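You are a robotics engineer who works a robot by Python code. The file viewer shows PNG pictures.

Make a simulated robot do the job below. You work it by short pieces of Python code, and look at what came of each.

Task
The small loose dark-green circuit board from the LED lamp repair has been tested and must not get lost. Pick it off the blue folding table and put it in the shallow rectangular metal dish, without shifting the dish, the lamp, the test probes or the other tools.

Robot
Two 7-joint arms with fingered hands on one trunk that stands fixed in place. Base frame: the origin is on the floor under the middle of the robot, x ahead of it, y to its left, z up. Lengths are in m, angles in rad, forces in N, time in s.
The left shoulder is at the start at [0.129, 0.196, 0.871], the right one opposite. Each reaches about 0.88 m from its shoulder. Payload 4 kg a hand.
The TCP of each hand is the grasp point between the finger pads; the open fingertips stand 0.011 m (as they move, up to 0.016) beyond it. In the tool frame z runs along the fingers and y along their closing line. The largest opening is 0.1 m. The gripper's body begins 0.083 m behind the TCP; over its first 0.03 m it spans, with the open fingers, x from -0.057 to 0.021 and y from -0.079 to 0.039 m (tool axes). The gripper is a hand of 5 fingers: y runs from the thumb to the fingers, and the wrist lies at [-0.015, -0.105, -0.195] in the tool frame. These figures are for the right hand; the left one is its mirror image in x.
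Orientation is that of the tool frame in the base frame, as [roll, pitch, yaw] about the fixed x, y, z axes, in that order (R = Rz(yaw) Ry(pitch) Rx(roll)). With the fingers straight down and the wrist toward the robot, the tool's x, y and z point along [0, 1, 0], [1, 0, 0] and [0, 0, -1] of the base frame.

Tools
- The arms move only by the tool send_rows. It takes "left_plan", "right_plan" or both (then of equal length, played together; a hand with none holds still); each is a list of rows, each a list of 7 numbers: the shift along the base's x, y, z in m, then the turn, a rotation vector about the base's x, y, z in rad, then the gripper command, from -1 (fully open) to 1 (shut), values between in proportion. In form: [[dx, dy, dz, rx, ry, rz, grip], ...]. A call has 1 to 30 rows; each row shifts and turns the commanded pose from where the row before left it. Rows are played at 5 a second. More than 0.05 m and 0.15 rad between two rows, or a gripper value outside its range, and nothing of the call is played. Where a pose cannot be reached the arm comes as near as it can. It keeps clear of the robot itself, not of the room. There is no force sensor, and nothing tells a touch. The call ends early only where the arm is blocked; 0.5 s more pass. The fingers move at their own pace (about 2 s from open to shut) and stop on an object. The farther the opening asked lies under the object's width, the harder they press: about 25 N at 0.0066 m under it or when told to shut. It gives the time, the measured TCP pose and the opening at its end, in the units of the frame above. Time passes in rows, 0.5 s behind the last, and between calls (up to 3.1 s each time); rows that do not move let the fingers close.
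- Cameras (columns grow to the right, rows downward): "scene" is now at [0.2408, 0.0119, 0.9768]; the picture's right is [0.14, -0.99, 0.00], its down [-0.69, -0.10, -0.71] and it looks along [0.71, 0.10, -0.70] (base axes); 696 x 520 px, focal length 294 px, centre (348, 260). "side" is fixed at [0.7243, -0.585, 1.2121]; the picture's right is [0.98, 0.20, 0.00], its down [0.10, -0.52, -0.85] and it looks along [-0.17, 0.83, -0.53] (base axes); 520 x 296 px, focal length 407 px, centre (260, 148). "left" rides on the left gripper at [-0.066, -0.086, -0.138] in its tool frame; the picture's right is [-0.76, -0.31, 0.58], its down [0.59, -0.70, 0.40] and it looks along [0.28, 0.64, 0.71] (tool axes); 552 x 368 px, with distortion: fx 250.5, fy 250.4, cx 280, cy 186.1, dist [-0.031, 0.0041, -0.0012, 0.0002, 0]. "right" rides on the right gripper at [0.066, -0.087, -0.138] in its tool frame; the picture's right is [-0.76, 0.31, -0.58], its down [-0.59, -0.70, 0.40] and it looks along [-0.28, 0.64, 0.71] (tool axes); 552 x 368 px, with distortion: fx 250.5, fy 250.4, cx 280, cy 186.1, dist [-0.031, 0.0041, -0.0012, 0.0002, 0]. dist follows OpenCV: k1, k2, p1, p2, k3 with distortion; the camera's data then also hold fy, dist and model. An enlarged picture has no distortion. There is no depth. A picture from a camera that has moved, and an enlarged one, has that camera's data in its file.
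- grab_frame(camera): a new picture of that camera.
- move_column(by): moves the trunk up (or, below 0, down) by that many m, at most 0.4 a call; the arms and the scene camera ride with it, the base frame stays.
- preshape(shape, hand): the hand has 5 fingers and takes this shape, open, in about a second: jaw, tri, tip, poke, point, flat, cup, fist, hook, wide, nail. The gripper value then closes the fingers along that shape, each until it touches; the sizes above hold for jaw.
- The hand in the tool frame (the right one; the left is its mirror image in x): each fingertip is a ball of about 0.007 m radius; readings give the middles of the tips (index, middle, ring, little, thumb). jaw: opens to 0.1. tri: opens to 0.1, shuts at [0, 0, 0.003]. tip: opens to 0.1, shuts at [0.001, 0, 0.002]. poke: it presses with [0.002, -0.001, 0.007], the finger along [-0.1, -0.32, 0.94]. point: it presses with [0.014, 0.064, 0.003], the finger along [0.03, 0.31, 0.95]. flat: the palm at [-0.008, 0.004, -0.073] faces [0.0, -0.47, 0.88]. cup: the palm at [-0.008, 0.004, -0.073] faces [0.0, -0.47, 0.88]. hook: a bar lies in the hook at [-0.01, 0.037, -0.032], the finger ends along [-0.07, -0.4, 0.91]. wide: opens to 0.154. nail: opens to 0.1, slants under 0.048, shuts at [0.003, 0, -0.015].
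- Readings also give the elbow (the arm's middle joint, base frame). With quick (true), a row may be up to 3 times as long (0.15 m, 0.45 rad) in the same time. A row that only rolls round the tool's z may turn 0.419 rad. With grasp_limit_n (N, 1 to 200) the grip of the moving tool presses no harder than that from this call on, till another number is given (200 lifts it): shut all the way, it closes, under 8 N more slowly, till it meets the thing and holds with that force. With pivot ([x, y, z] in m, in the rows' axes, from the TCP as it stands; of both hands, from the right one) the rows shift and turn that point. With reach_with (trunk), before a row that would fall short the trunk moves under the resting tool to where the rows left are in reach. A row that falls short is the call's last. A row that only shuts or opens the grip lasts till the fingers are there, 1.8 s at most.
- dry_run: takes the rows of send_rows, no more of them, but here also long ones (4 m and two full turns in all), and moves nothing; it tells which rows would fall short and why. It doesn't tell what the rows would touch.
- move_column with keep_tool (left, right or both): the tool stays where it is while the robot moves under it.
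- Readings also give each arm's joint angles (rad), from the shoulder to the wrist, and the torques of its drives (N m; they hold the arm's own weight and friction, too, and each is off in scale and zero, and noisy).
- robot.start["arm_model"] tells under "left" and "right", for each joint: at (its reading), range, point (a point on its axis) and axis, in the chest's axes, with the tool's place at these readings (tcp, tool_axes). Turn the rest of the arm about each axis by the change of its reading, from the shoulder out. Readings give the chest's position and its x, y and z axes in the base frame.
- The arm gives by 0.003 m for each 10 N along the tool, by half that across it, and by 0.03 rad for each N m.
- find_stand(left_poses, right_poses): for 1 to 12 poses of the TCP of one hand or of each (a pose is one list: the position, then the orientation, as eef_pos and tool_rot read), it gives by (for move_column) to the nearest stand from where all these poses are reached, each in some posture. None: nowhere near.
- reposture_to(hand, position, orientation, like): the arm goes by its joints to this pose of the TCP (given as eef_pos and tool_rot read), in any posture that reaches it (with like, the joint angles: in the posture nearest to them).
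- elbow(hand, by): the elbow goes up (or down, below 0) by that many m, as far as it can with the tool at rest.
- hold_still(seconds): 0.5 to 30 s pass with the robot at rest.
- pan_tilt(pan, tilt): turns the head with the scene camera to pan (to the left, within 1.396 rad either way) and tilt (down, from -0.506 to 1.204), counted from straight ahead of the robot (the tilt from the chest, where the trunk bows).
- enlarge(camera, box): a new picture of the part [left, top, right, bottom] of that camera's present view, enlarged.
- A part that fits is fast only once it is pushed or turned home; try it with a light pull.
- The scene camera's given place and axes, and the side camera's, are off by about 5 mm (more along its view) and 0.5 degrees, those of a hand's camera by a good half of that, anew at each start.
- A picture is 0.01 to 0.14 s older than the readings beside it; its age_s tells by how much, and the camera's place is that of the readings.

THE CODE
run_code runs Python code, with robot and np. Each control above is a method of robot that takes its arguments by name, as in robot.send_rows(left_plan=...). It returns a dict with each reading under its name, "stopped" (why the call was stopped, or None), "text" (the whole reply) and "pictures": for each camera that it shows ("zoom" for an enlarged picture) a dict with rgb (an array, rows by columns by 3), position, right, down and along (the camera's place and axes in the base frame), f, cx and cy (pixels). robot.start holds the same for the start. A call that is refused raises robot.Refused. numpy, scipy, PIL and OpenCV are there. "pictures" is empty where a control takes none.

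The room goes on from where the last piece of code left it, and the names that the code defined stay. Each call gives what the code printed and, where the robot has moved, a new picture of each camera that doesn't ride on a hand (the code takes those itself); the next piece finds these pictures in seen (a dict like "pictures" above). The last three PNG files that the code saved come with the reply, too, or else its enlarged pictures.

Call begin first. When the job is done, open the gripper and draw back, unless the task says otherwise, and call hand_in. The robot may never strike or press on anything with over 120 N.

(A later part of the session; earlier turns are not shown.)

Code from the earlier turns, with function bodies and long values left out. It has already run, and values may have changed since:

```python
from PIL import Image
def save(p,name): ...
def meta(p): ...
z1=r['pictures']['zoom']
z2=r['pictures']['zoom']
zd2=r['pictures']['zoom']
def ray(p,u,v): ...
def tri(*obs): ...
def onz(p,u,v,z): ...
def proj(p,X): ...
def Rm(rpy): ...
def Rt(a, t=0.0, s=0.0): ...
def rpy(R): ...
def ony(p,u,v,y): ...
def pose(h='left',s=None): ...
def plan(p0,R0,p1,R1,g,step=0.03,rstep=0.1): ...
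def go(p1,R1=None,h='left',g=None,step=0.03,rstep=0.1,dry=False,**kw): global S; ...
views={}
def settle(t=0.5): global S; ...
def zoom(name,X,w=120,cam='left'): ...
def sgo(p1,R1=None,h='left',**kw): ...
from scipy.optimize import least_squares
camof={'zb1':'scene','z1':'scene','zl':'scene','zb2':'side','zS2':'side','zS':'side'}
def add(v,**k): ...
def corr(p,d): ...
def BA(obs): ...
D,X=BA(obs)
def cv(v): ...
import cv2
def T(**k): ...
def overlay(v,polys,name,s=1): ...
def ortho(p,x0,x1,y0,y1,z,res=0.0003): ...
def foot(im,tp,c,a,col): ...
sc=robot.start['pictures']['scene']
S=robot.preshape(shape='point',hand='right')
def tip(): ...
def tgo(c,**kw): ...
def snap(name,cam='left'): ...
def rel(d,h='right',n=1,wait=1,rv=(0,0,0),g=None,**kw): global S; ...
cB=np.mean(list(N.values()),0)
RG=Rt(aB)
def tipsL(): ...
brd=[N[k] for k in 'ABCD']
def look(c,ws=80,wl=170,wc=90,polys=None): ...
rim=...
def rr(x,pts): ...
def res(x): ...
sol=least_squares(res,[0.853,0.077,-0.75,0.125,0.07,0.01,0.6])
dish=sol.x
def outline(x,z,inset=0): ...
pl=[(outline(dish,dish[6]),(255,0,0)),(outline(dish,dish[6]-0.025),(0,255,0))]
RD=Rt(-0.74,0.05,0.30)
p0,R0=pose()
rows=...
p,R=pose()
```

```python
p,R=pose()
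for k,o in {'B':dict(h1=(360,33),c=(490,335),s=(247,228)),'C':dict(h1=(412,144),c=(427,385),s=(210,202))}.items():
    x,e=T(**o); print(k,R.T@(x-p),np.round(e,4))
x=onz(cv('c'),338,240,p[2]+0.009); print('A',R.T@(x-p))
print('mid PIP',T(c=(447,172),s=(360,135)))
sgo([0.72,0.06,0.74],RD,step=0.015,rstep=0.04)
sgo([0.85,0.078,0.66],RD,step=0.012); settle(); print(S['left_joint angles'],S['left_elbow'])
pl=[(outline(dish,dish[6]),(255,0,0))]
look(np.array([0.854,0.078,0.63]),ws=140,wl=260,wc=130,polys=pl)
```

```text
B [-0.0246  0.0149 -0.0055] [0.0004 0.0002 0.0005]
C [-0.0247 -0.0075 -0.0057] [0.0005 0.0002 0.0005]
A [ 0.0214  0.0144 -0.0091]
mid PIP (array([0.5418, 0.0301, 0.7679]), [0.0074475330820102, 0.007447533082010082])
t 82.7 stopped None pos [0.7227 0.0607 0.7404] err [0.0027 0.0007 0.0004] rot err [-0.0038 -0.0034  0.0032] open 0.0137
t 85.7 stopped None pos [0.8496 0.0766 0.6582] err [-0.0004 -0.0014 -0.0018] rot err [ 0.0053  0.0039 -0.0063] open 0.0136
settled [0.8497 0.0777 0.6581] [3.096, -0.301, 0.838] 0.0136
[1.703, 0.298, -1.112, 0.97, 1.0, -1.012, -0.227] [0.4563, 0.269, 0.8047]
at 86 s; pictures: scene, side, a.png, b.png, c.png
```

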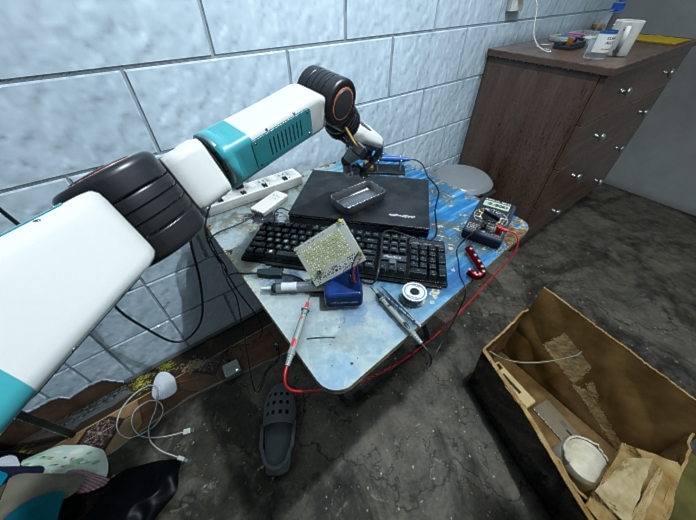

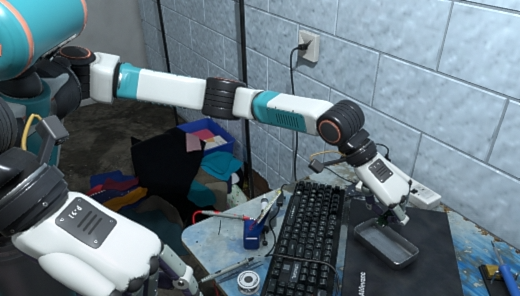

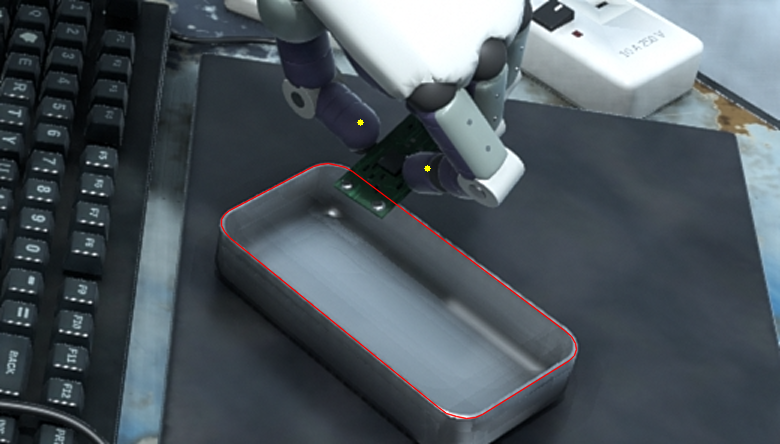

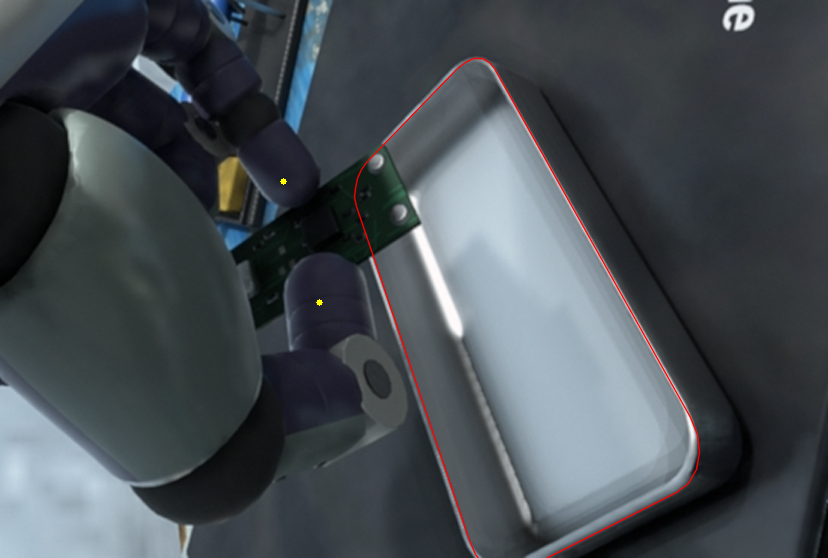

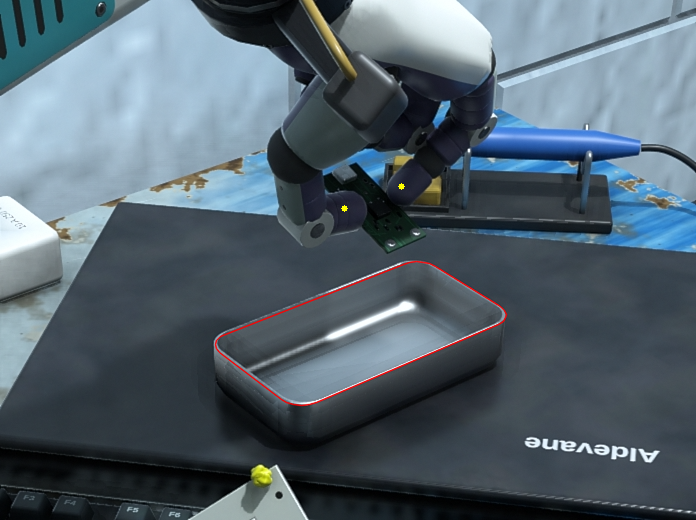

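```python
bt=np.array([[0.023,0.0147,-0.009],[-0.0246,0.0149,-0.0055],[-0.0247,-0.0075,-0.0057],[0.023,-0.0075,-0.009]])
p,R=pose()
for k,o in {'B':dict(l=(384/1.5,145/1.5),c=(427,234),s=(382/1.5,217/1.5)),'C':dict(l=(421/1.5,222/1.5),c=(388,253),s=(336/1.5,184/1.5))}.items():
    x,e=T(**o); print(k,R.T@(x-p),np.round(e,4))
lat=np.array([-np.sin(dish[2]),np.cos(dish[2]),0]); lon=np.array([np.cos(dish[2]),np.sin(dish[2]),0])
dc=np.array([dish[0],dish[1],0])
RD=Rt(-0.77,0.04,0.29)
pt=dc-0.001*lat-RD@np.array([-0.001,0.004,-0.007]); print(pt)
print(go([pt[0],pt[1],0.574],RD,dry=True,step=0.01))
def report():
    p,R=pose(); B=p+bt@R.T; f=p+np.array(S['left_fingertips'])@R.T
    print('board lon/lat/z',np.c_[(B-dc)@lon,(B-dc)@lat,B[:,2]]); print('tips',np.c_[(f-dc)@lon,(f-dc)@lat,f[:,2]]); return B
sgo([pt[0],pt[1],0.615],RD,step=0.008); settle(); report()
p,R=pose(); rel([pt[0]-p[0],pt[1]-p[1],0.590-p[2]],h='left',n=5); B=report()
look(np.array([0.854,0.078,0.60]),ws=120,wl=260,wc=90,polys=pl+[(list(B),(0,255,255))])
```

```text
B [-0.0258  0.0125 -0.0059] [0.0003 0.0003 0.0001]
C [-0.0255 -0.0089 -0.0059] [0.0003 0.0002 0.0005]
[ 0.8532  0.0814 -0.0066]
every row is in reach
left fingertips at the last pose, as now bent (base frame): [[0.857, 0.066, 0.588], [0.836, 0.089, 0.621], [0.842, 0.101, 0.632], [0.847, 0.104, 0.642], [0.836, 0.087, 0.588]]
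t 87.8 stopped None pos [0.8525 0.08   0.6152] err [-0.0007 -0.0014  0.0002] rot err [ 0.0005 -0.0042  0.0095] open 0.0136
settled [0.8524 0.0801 0.615 ] [3.097, -0.293, 0.823] 0.0138
board lon/lat/z [[ 0.01    0.0202  0.6309]
 [ 0.0122 -0.0243  0.6138]
 [-0.0102 -0.0251  0.613 ]
 [-0.0122  0.0196  0.6299]]
tips [[ 0.0084 -0.0077  0.6286]
 [-0.0208 -0.0053  0.6602]
 [-0.025   0.0069  0.671 ]
 [-0.0239  0.0127  0.6812]
 [-0.0203 -0.007   0.6266]]
None [0.8528 0.082  0.5892] [ 3.097 -0.293  0.823] idx [0.8571 0.0666 0.6034] [-0.0039, 0.0143, -0.0154] [-0.0009, -0.0153, -0.0141] 0.0141 [32.7, 0.06, 4.73, 4.12, 0.0, 0.78, -0.01]
board lon/lat/z [[ 0.0089  0.0218  0.6051]
 [ 0.0111 -0.0227  0.588 ]
 [-0.0112 -0.0235  0.5872]
 [-0.0132  0.0212  0.6041]]
tips [[ 0.0094 -0.0058  0.6034]
 [-0.0218 -0.0037  0.6344]
 [-0.0261  0.0085  0.6452]
 [-0.025   0.0143  0.6554]
 [-0.0203 -0.0034  0.6018]]
at 90 s; pictures: scene, side, a.png, b.png, c.png
```

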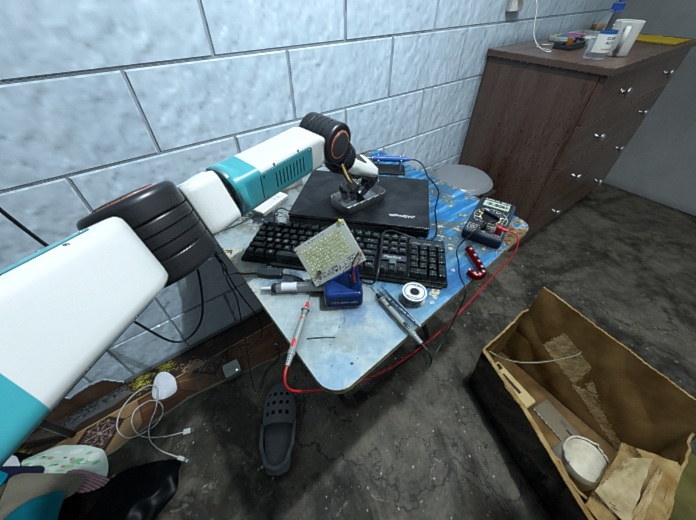

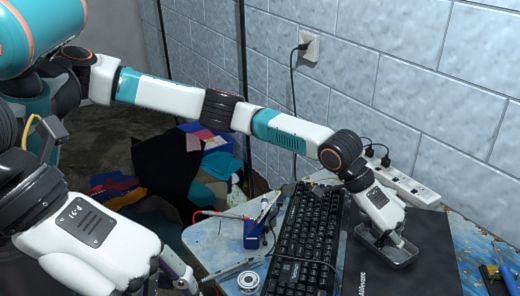

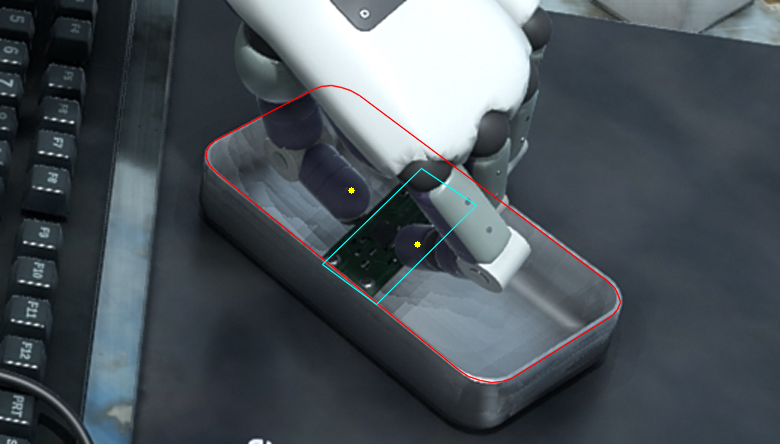

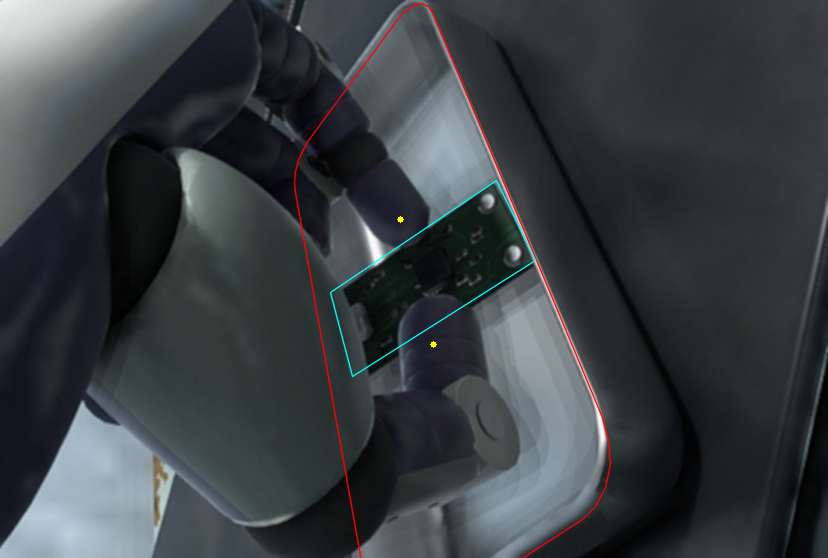

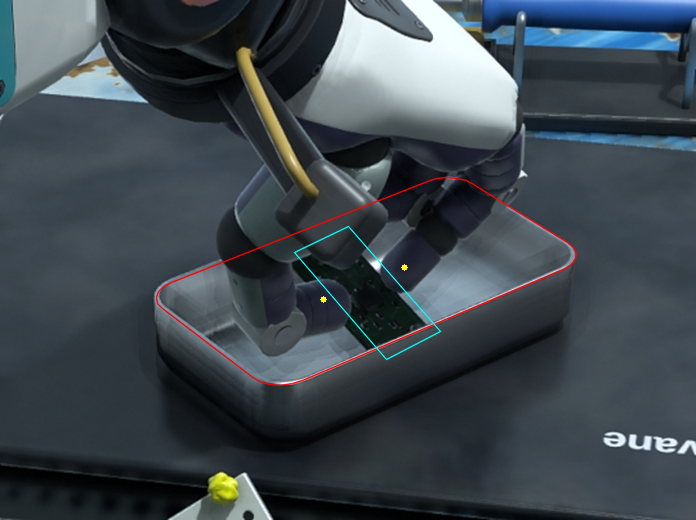

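```python
rel(0.002*lon+0.001*lat+[0,0,-0.005],h='left',n=3)
rel([0,0,-0.002],h='left'); rel([0,0,-0.002],h='left')
B=report()
look(np.array([0.854,0.078,0.595]),ws=100,wl=200,wc=80,polys=pl+[(list(B),(0,255,255))])
```

```text
None [0.8559 0.0814 0.5863] [ 3.097 -0.293  0.823] idx [0.8602 0.066  0.6005] [-0.0039, 0.0143, -0.0154] [-0.0009, -0.0153, -0.0141] 0.0141 [33.62, -0.04, 4.34, 4.47, -0.07, 0.72, 0.07]
None [0.8549 0.0814 0.584 ] [ 3.097 -0.293  0.823] idx [0.8592 0.066  0.5982] [-0.0039, 0.0143, -0.0154] [-0.0009, -0.0153, -0.0141] 0.0141 [32.3, -0.22, 4.46, 4.24, -0.01, 0.73, 0.0]
None [0.8557 0.0814 0.582 ] [ 3.097 -0.293  0.823] idx [0.8544 0.0694 0.5965] [-0.0051, 0.008, -0.0163] [-0.0029, -0.0109, -0.0156] 0.0049 [32.69, 0.03, 4.42, 4.49, 0.0, 0.74, 0.03]
board lon/lat/z [[ 0.0114  0.0234  0.5979]
 [ 0.0136 -0.0211  0.5808]
 [-0.0088 -0.0219  0.58  ]
 [-0.0108  0.0228  0.5969]]
tips [[ 0.0056 -0.0057  0.5965]
 [-0.0178 -0.      0.6201]
 [-0.0223  0.0129  0.6322]
 [-0.0223  0.0182  0.6434]
 [-0.0134 -0.004   0.5956]]
at 92 s; pictures: scene, side, a.png, b.png, c.png
```

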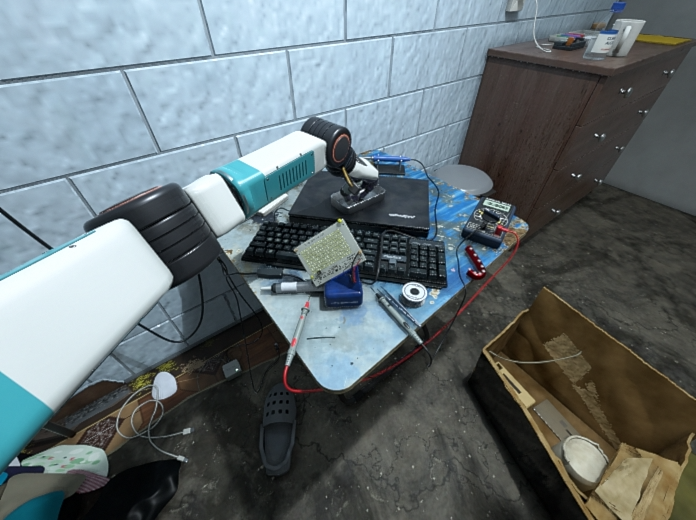

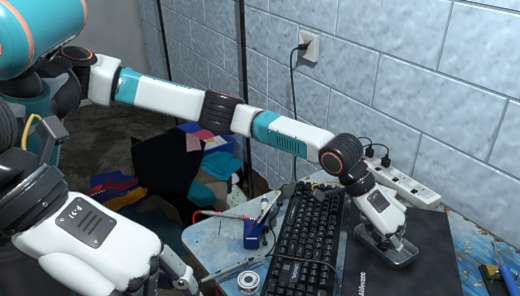

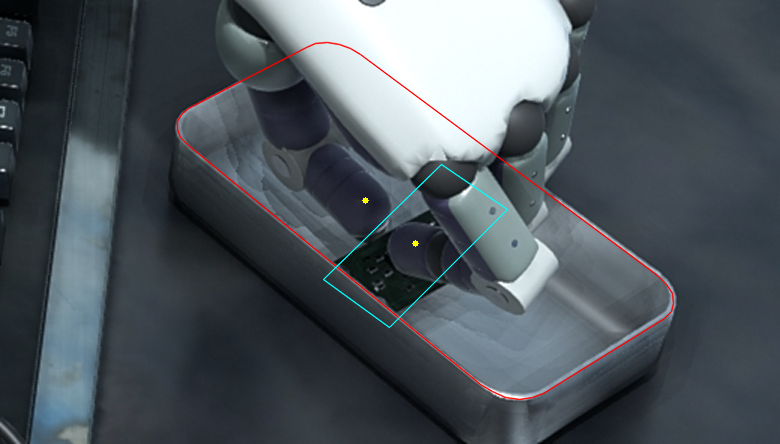

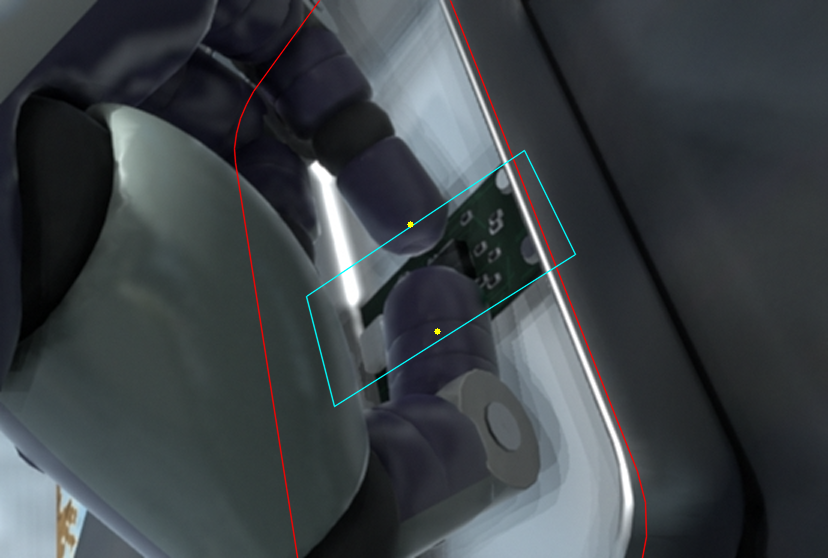

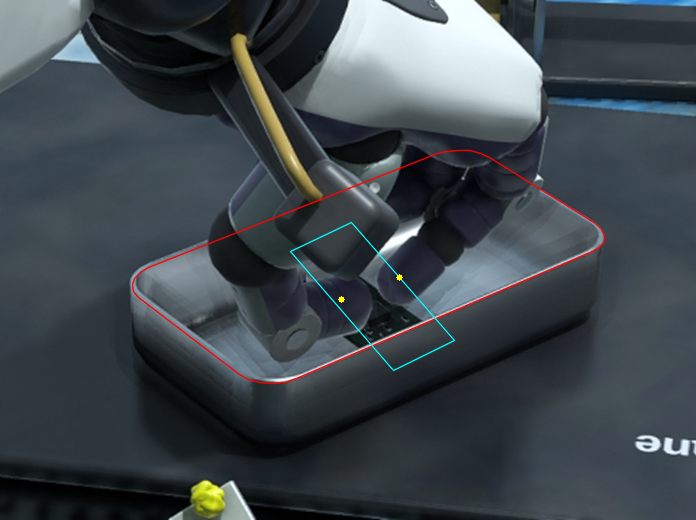

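```python
rel([0,0,0],h='left',g=0.62,n=1,wait=1)
rel([0,0,0.032],h='left',n=4,wait=0)
rel([-0.005,0,0.05],h='left',n=3,wait=0)
sgo([0.78,0.14,0.74],Rt(-0.5,0.1,0.2),step=0.02); settle()
c=np.array([0.854,0.078,0.59])
zoom('s',c,100,'side'); zoom('l',c,150,'left')
r=robot.enlarge(camera='scene',box=[300,155,420,245]); views['c']=r['pictures']['zoom']
overlay('s',pl,'a.png',1.5); overlay('l',pl,'b.png',1.5); overlay('c',pl,'c.png',1)
```

```text
None [0.8557 0.0814 0.5821] [ 3.097 -0.293  0.823] idx [0.8616 0.0658 0.5949] [-0.0034, 0.0156, -0.0137] [-0.0036, -0.0181, -0.0152] 0.0183 [32.77, 0.18, 4.45, 4.62, -0.03, 0.74, 0.02]
None [0.8555 0.0821 0.6141] [ 3.097 -0.293  0.823] idx [0.8614 0.0665 0.6269] [-0.0034, 0.0156, -0.0137] [-0.0036, -0.0181, -0.0152] 0.0183 [33.21, 0.01, 4.81, 4.32, 0.03, 0.71, 0.0]
None [0.8498 0.0813 0.6634] [ 3.097 -0.293  0.823] idx [0.8557 0.0657 0.6762] [-0.0034, 0.0156, -0.0137] [-0.0036, -0.0181, -0.0152] 0.0183 [33.05, 0.04, 5.0, 4.09, 0.0, 0.69, 0.01]
t 97.2 stopped None pos [0.7814 0.1404 0.7407] err [0.0014 0.0004 0.0007] rot err [-0.0056  0.0001 -0.0045] open 0.0183
settled [0.7814 0.1401 0.7405] [3.036, -0.193, 1.085] 0.0183
at 98 s; pictures: scene, side, a.png, b.png, c.png
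```

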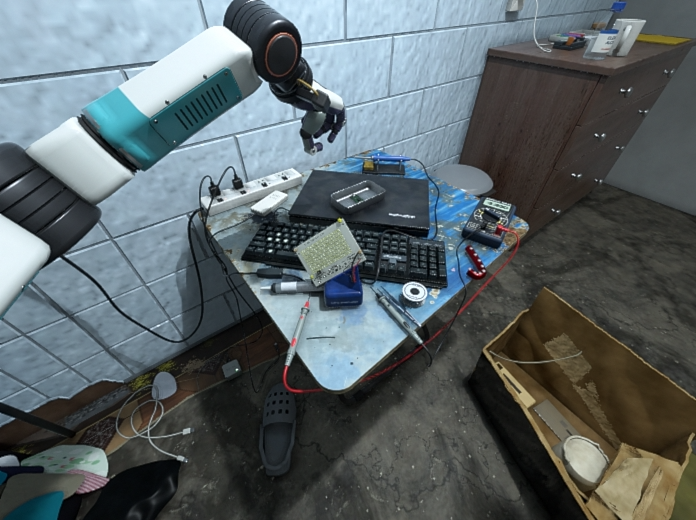

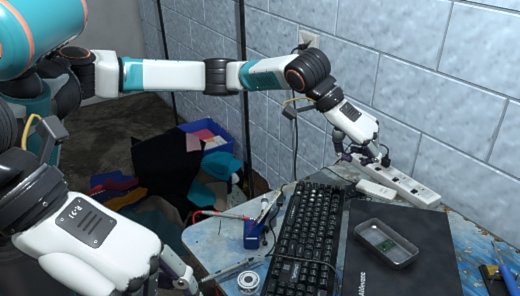

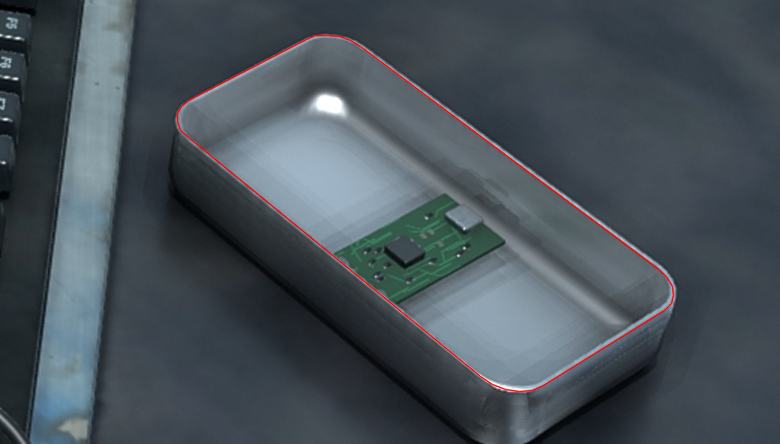

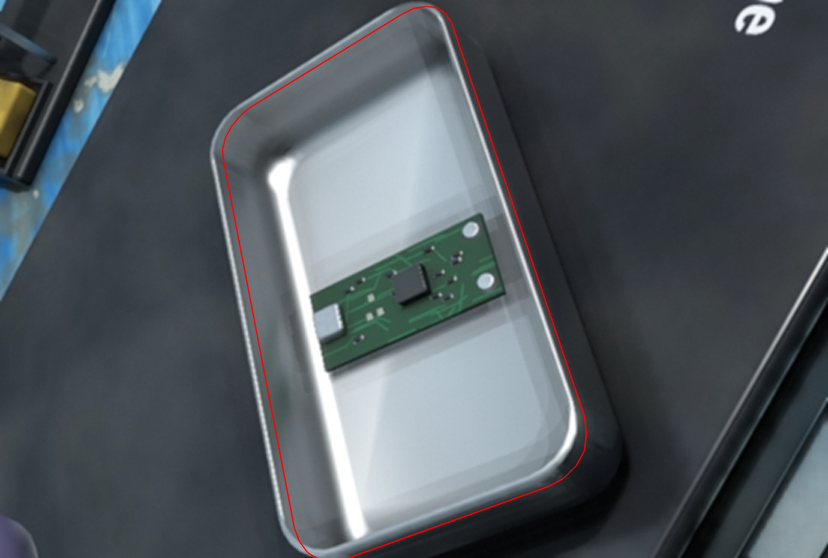

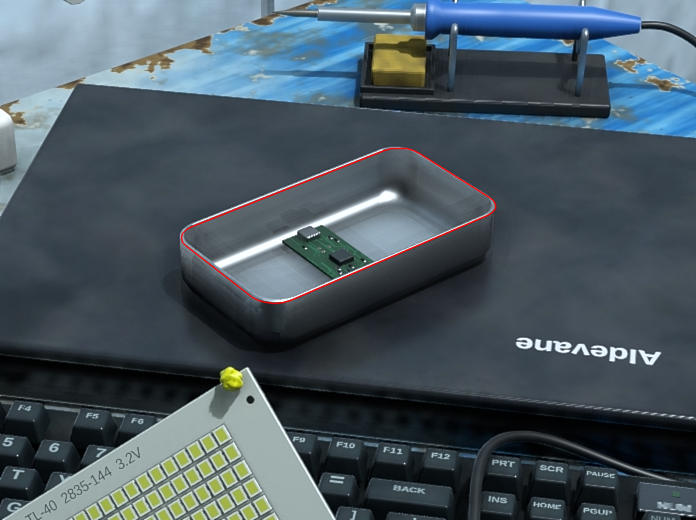

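```python
sgo([0.66,0.20,0.78],Rt(-0.4,0.05,0.1)); sgo([0.54,0.24,0.80],Rt(-0.3))
tipc=np.array(S['right_fingertips'][0]); print(tipc)
tgo([0.55,-0.12,0.76]); tgo([0.49,0.05,0.62]); tgo([0.474,0.076,0.575],step=0.012); settle(); print(tip(),S['right_joint angles'])
print(robot.dry_run(right_plan=[[0,0,-0.02,0,0,0,-1],[0.02,0.003,0,0,0,0,-1],[0.012,0.01,0,0,0,0,-1]])['text'])
w0=[X['wroot'],X['wtip']]
def lookw():
    zoom('s',[0.49,0.09,0.56],70,'side'); zoom('l',[0.49,0.095,0.555],90,'left')
    pl=[(w0,(255,0,0)),([tip()],(255,255,0))]
    overlay('s',pl,'a.png',1.5); overlay('l',pl,'b.png',1.5)
lookw()
```

```text
t 99.1 stopped None pos [0.6576 0.1996 0.7783] err [-0.0024 -0.0004 -0.0017] rot err [ 0.0072 -0.0012  0.0004] open 0.0183
t 100.6 stopped None pos [0.5425 0.2401 0.8   ] err [0.0025 0.0001 0.    ] rot err [-0.0039  0.0008  0.0012] open 0.0183
[ 0.014   0.0623 -0.0029]
t 103.2 stopped None pos [ 0.4948 -0.1547  0.7672] err [-0.0017 -0.0003  0.0008] rot err [ 0.0025  0.0047 -0.0088] open 0.0
  tip [ 0.5485 -0.1207  0.7606] [0.014, 0.0623, -0.0029] [14.42, 0.57, 5.45, -0.95, -0.41, 0.39, -0.1]
t 105.2 stopped None pos [0.435  0.0156 0.628 ] err [-0.0015  0.      0.0016] rot err [ 0.0008 -0.0023 -0.0028] open 0.0
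  tip [0.4886 0.0499 0.6217] [0.014, 0.0623, -0.0029] [15.18, 0.65, 5.2, 2.14, -0.7, 0.24, -0.14]
t 106.6 stopped None pos [0.4216 0.041  0.5813] err [ 0.0011 -0.0006 -0.0001] rot err [-0.0008 -0.0007  0.0052] open 0.0
  tip [0.4749 0.0757 0.5749] [0.014, 0.0623, -0.0029] [15.09, 0.45, 5.36, 2.98, -0.61, 0.15, -0.07]
settled [0.5423 0.242  0.8012] [3.141, 0.004, 1.269] 0.0183
[0.475  0.0757 0.5753] [1.592, 0.412, -1.56, 2.351, 0.745, -1.682, 1.497]
every row is in reach
right fingertips at the last pose, as now bent (base frame): [[0.506, 0.089, 0.554], [0.445, 0.042, 0.608], [0.447, 0.028, 0.613], [0.454, 0.019, 0.617], [0.478, 0.083, 0.581]]
at 107 s; pictures: scene, side, a.png, b.png
```

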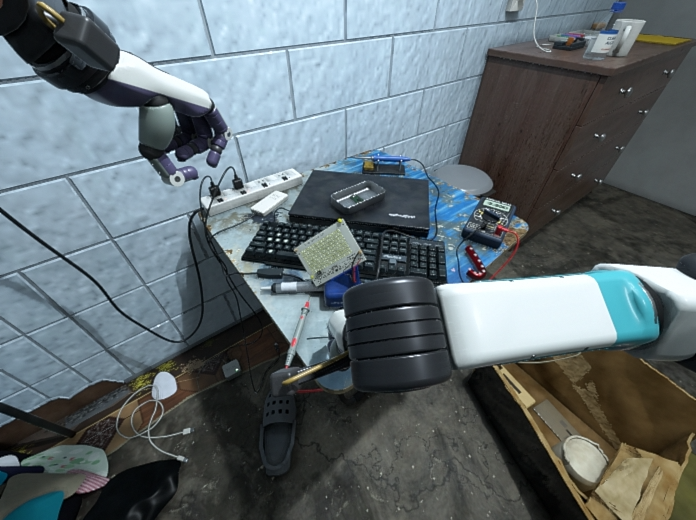

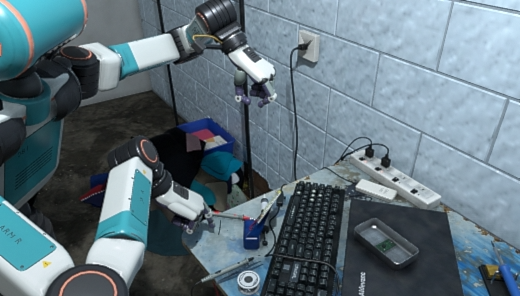

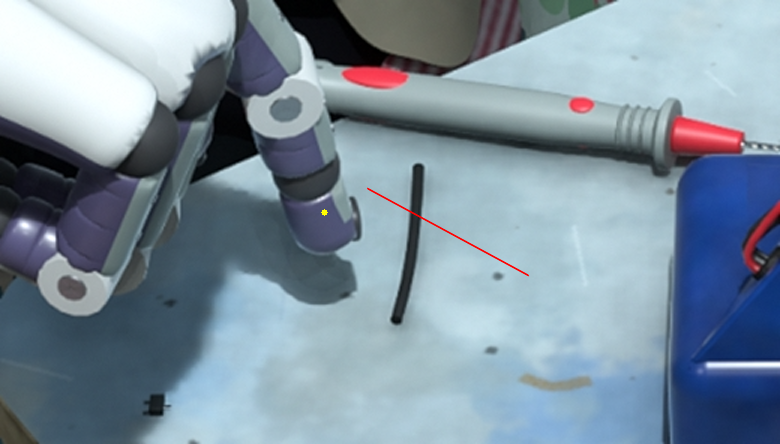

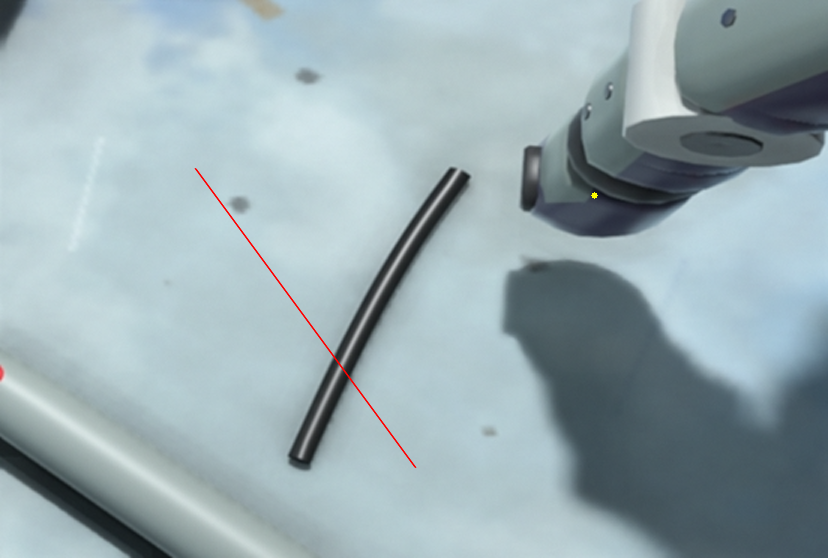

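```python
rel([0,0.003,-0.012],n=3)
base=np.array(S['right_joint torques'])
for i in range(8):
    rel([0,0,-0.0012])
    tq=np.array(S['right_joint torques'])
    if tq[2]<base[2]-0.55 or tip()[2]<0.5555: print('touch'); break
t=tip(); rel([0.494-t[0],0.081-t[1],0.0003],n=8)
lookw()
```

```text
None [0.4211 0.0449 0.569 ] [-2.992  0.001  1.926] idx [0.4744 0.0796 0.5626] [0.014, 0.0623, -0.0029]  0.0 [15.29, -0.54, 4.97, 3.17, -0.69, 0.21, -0.05]
None [0.4221 0.0456 0.5672] [-2.992  0.001  1.926] idx [0.4754 0.0803 0.5608] [0.014, 0.0623, -0.0029]  0.0 [14.96, 0.37, 5.19, 2.93, -0.68, 0.18, -0.13]
None [0.4206 0.046  0.5658] [-2.992  0.001  1.926] idx [0.4739 0.0807 0.5594] [0.014, 0.0623, -0.0029]  0.0 [15.21, 0.25, 5.09, 2.58, -0.64, 0.19, -0.06]
None [0.4216 0.0449 0.5663] [-2.994  0.001  1.926] idx [0.4749 0.0796 0.56  ] [0.014, 0.0623, -0.0029]  0.0 [15.22, 0.33, 5.37, 2.92, -0.6, 0.09, -0.11]
None [0.4216 0.0443 0.5635] [-2.992  0.001  1.926] idx [0.4749 0.079  0.5571] [0.014, 0.0623, -0.0029]  0.0 [15.14, 0.04, 5.25, 3.14, -0.56, 0.11, -0.11]
None [0.4202 0.045  0.5628] [-2.994  0.001  1.926] idx [0.4735 0.0797 0.5565] [0.014, 0.0623, -0.0029]  0.0 [15.18, 0.07, 5.21, 3.31, -0.66, 0.18, -0.11]
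None [0.4205 0.045  0.5624] [-2.994  0.001  1.926] idx [0.4738 0.0797 0.5561] [0.014, 0.0623, -0.0029]  0.0 [14.92, 0.42, 4.94, 2.83, -0.58, 0.17, -0.13]
None [0.421  0.0447 0.5613] [-2.997 -0.003  1.927] idx [0.4747 0.0799 0.5561] [0.0143, 0.0627, -0.0038]  0.0 [14.38, 0.02, 4.06, 3.0, -0.54, 0.01, -0.08]
touch
None [0.4397 0.0448 0.5611] [-2.995 -0.003  1.927] idx [0.4934 0.08   0.5557] [0.0143, 0.0627, -0.0038]  0.0932 [15.52, 0.5, 4.87, 2.4, -0.54, 0.11, -0.15]
at 114 s; pictures: scene, side, a.png, b.png
```

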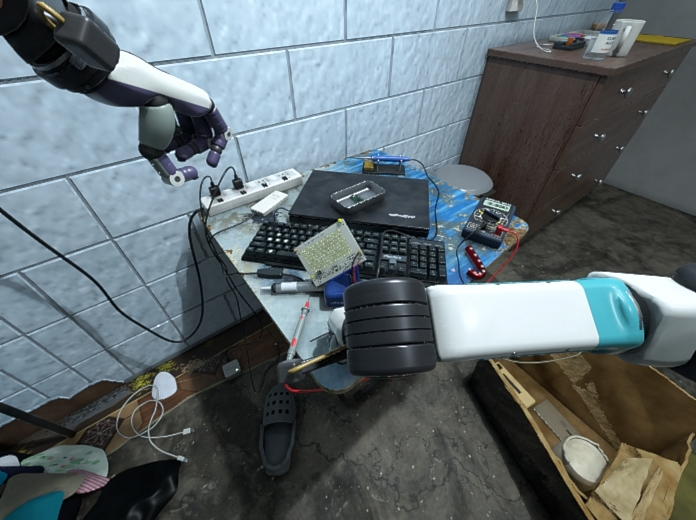

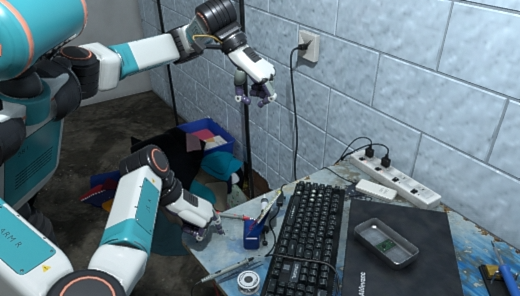

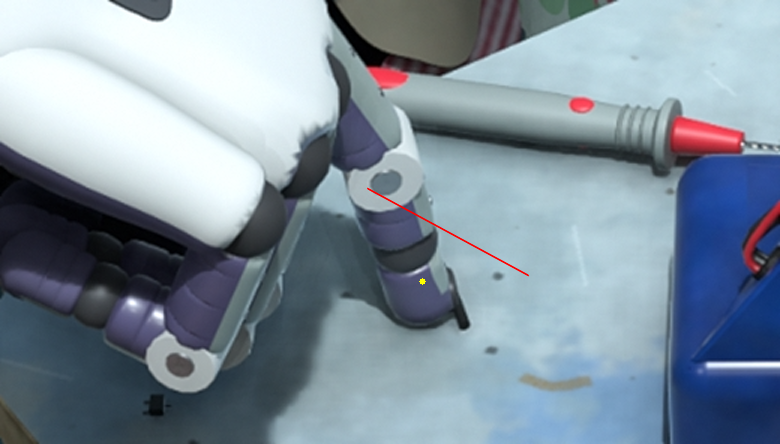

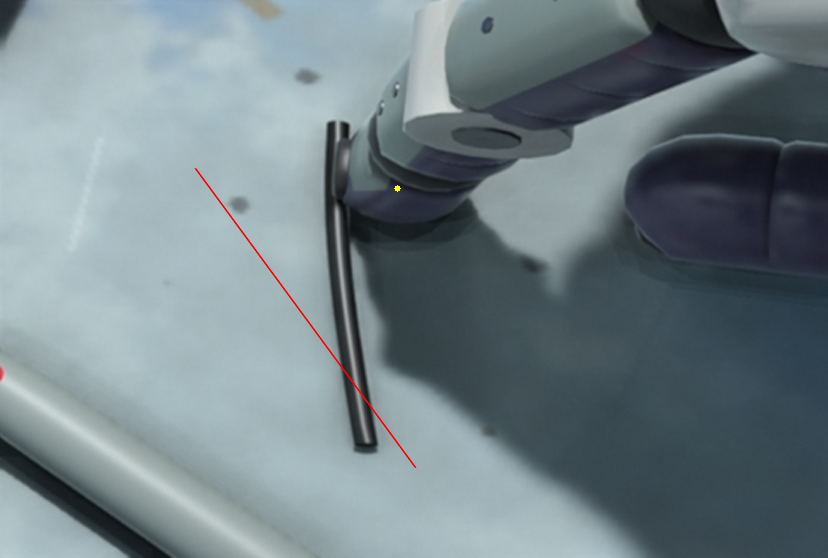

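```python
rel([0.006,0.004,0],n=3,wait=0); rel([0.005,0.005,0],n=3)
lookw()
```

```text
None [0.4472 0.0489 0.5615] [-2.995 -0.001  1.928] idx [0.5    0.0835 0.5559] [0.014, 0.0617, -0.0034]  0.0932 [15.59, 0.05, 5.08, 2.47, -0.58, 0.15, -0.09]
None [0.4516 0.0544 0.5608] [-2.997 -0.003  1.927] idx [0.5053 0.0897 0.5558] [0.0144, 0.0627, -0.004]  0.0 [14.77, 0.5, 4.53, 2.9, -0.46, 0.08, -0.1]
at 116 s; pictures: scene, side, a.png, b.png
```

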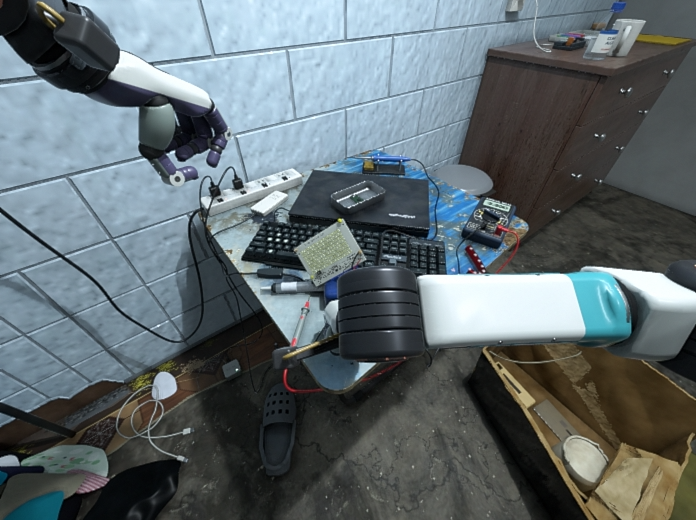

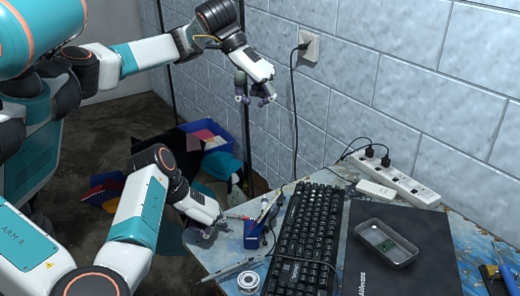

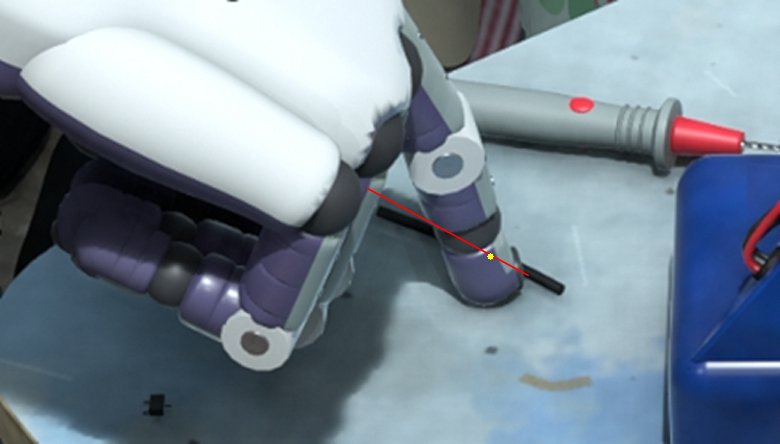

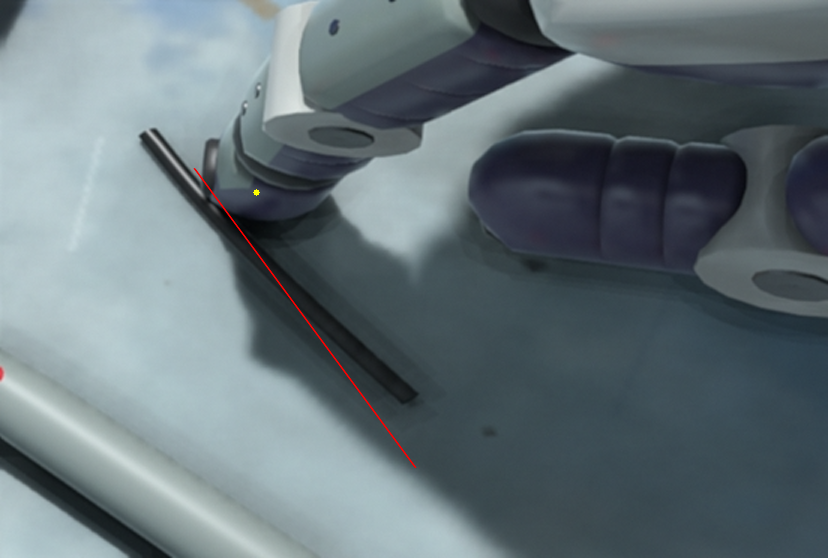

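```python
rel([-0.002,-0.005,0.004],n=2,wait=0); rel([0,0,0.05],n=4,wait=0)
tgo([0.52,0.0,0.70]); tgo([0.55,-0.12,0.77])
sgo([0.52,-0.33,0.89],Rt(0.0),h='right')
sgo([0.46,0.31,0.89],Rt(0.0),g=-1)
S=robot.preshape(shape='jaw',hand='right'); S=robot.preshape(shape='jaw',hand='left')
S=robot.send_rows(left_plan=[[0,0,0,0,0,0,-1]]*2,right_plan=[[0,0,0,0,0,0,-1]]*2); settle(2); print(S['right_opening'])
r=robot.enlarge(camera='scene',box=[280,270,400,360]); views['c']=e1=r['pictures']['zoom']
r=robot.enlarge(camera='scene',box=[300,155,420,245]); e2=r['pictures']['zoom']
def align(new,old,zp):
    # warp the new picture into the old camera over the plane z=zp
    uv=[(50,50),(650,50),(650,470),(50,470)]
    dst=np.float32(uv); src=np.float32([proj(new,onz(old,*q,zp)) for q in uv])
    return cv2.warpPerspective(np.asarray(new['rgb']).astype('uint8'),cv2.getPerspectiveTransform(src,dst),old['rgb'].shape[1::-1])
Image.fromarray((align(e1,z1,0.555)*0.5+z1['rgb']*0.5).astype('uint8')).save('a.png')
save(e2,'b.png')
r=robot.grab_frame(camera='scene'); f=r['pictures']['scene']
d=np.abs(cv2.GaussianBlur(align(f,sc,0.56).astype('float32'),(3,3),0)-cv2.GaussianBlur(sc['rgb'].astype('float32'),(3,3),0))
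Image.fromarray(cv2.resize(np.clip(d*4,0,255).astype('uint8')[130:410,180:550],None,fx=2,fy=2)).save('c.png')
a=onz(cv('l'),148/1.5,132/1.5,0.551); b=onz(cv('l'),410/1.5,397/1.5,0.551)
print('offcut angle',np.degrees(np.arctan2(*(a-b)[1::-1])),'shift',(a+b)/2-(X['wroot']+X['wtip'])/2)
```

```text
None [0.4497 0.0464 0.5648] [-2.994  0.     1.926] idx [0.5046 0.0816 0.5586] [0.0139, 0.0639, -0.0032]  0.0 [16.36, 0.26, 5.86, 2.99, -0.54, 0.29, -0.15]
None [0.4497 0.049  0.6143] [-2.994  0.     1.926] idx [0.5034 0.0838 0.6087] [0.014, 0.0626, -0.0036]  0.0 [16.54, -0.2, 5.82, 1.81, -0.49, 0.11, -0.13]
t 119.4 stopped None pos [ 0.4664 -0.0326  0.7067] err [-0.0001  0.0018  0.0003] rot err [ 0.0027 -0.0016  0.0042] open 0.0
  tip [0.5201 0.0022 0.7011] [0.014, 0.0626, -0.0036] [16.46, 0.42, 5.9, -0.2, -0.54, 0.22, -0.11]
t 120.9 stopped None pos [ 0.4985 -0.1571  0.7747] err [ 0.002  -0.0027 -0.0017] rot err [ 0.0033 -0.0003 -0.0018] open 0.0
  tip [ 0.5524 -0.1226  0.769 ] [0.014, 0.0626, -0.0036] [14.4, 0.68, 4.95, -0.71, -0.55, 0.35, -0.05]
t 122.8 stopped None pos [ 0.519  -0.3278  0.8931] err [-0.001   0.0022  0.0031] rot err [-0.004   0.0036 -0.0018] open 0.0
t 124.4 stopped None pos [0.4582 0.3067 0.8887] err [-0.0018 -0.0033 -0.0013] rot err [ 0.003   0.0006 -0.0008] open 0.0991
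settled [0.4587 0.3069 0.8888] [-3.139, 0.001, 1.57] 0.0997
0.0993
offcut angle -19.38114551009428 shift [ 0.0065 -0.0047 -0.    ]
at 129 s; pictures: scene, side, a.png, b.png, c.png
```

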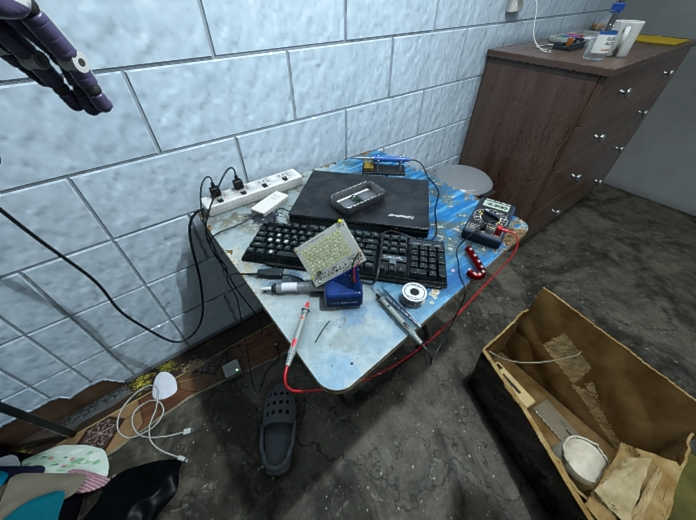

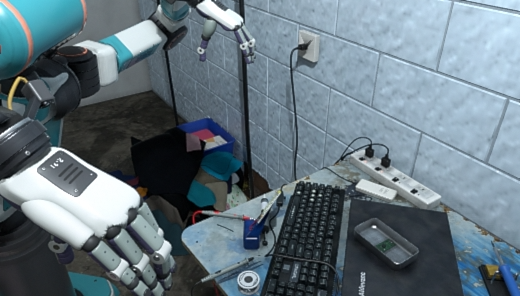

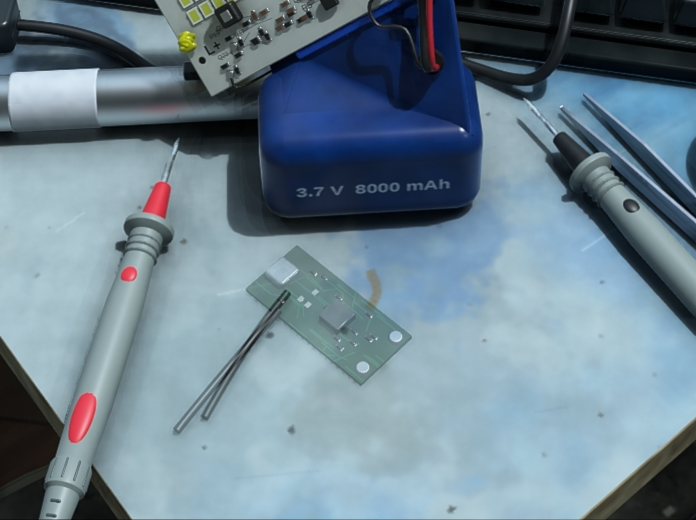

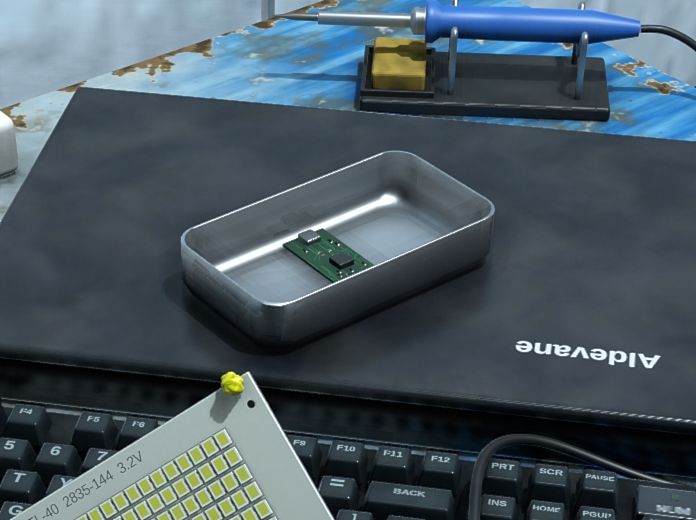

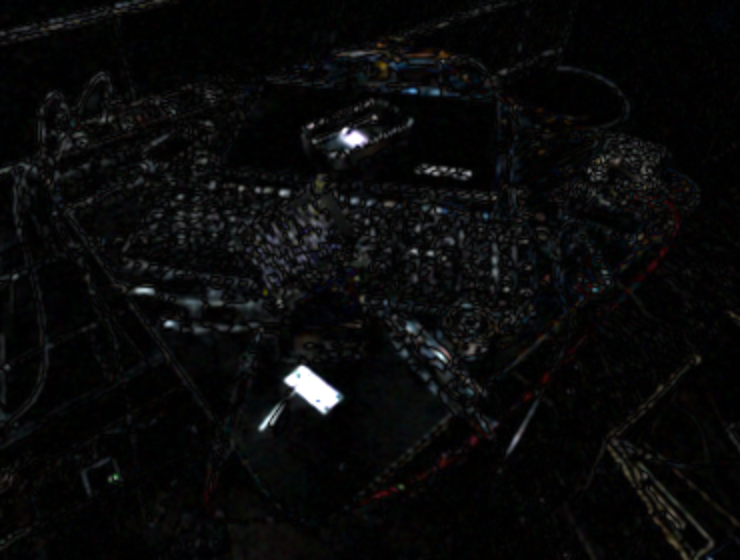

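Request:
hand_in()

```text
Handed in.
```

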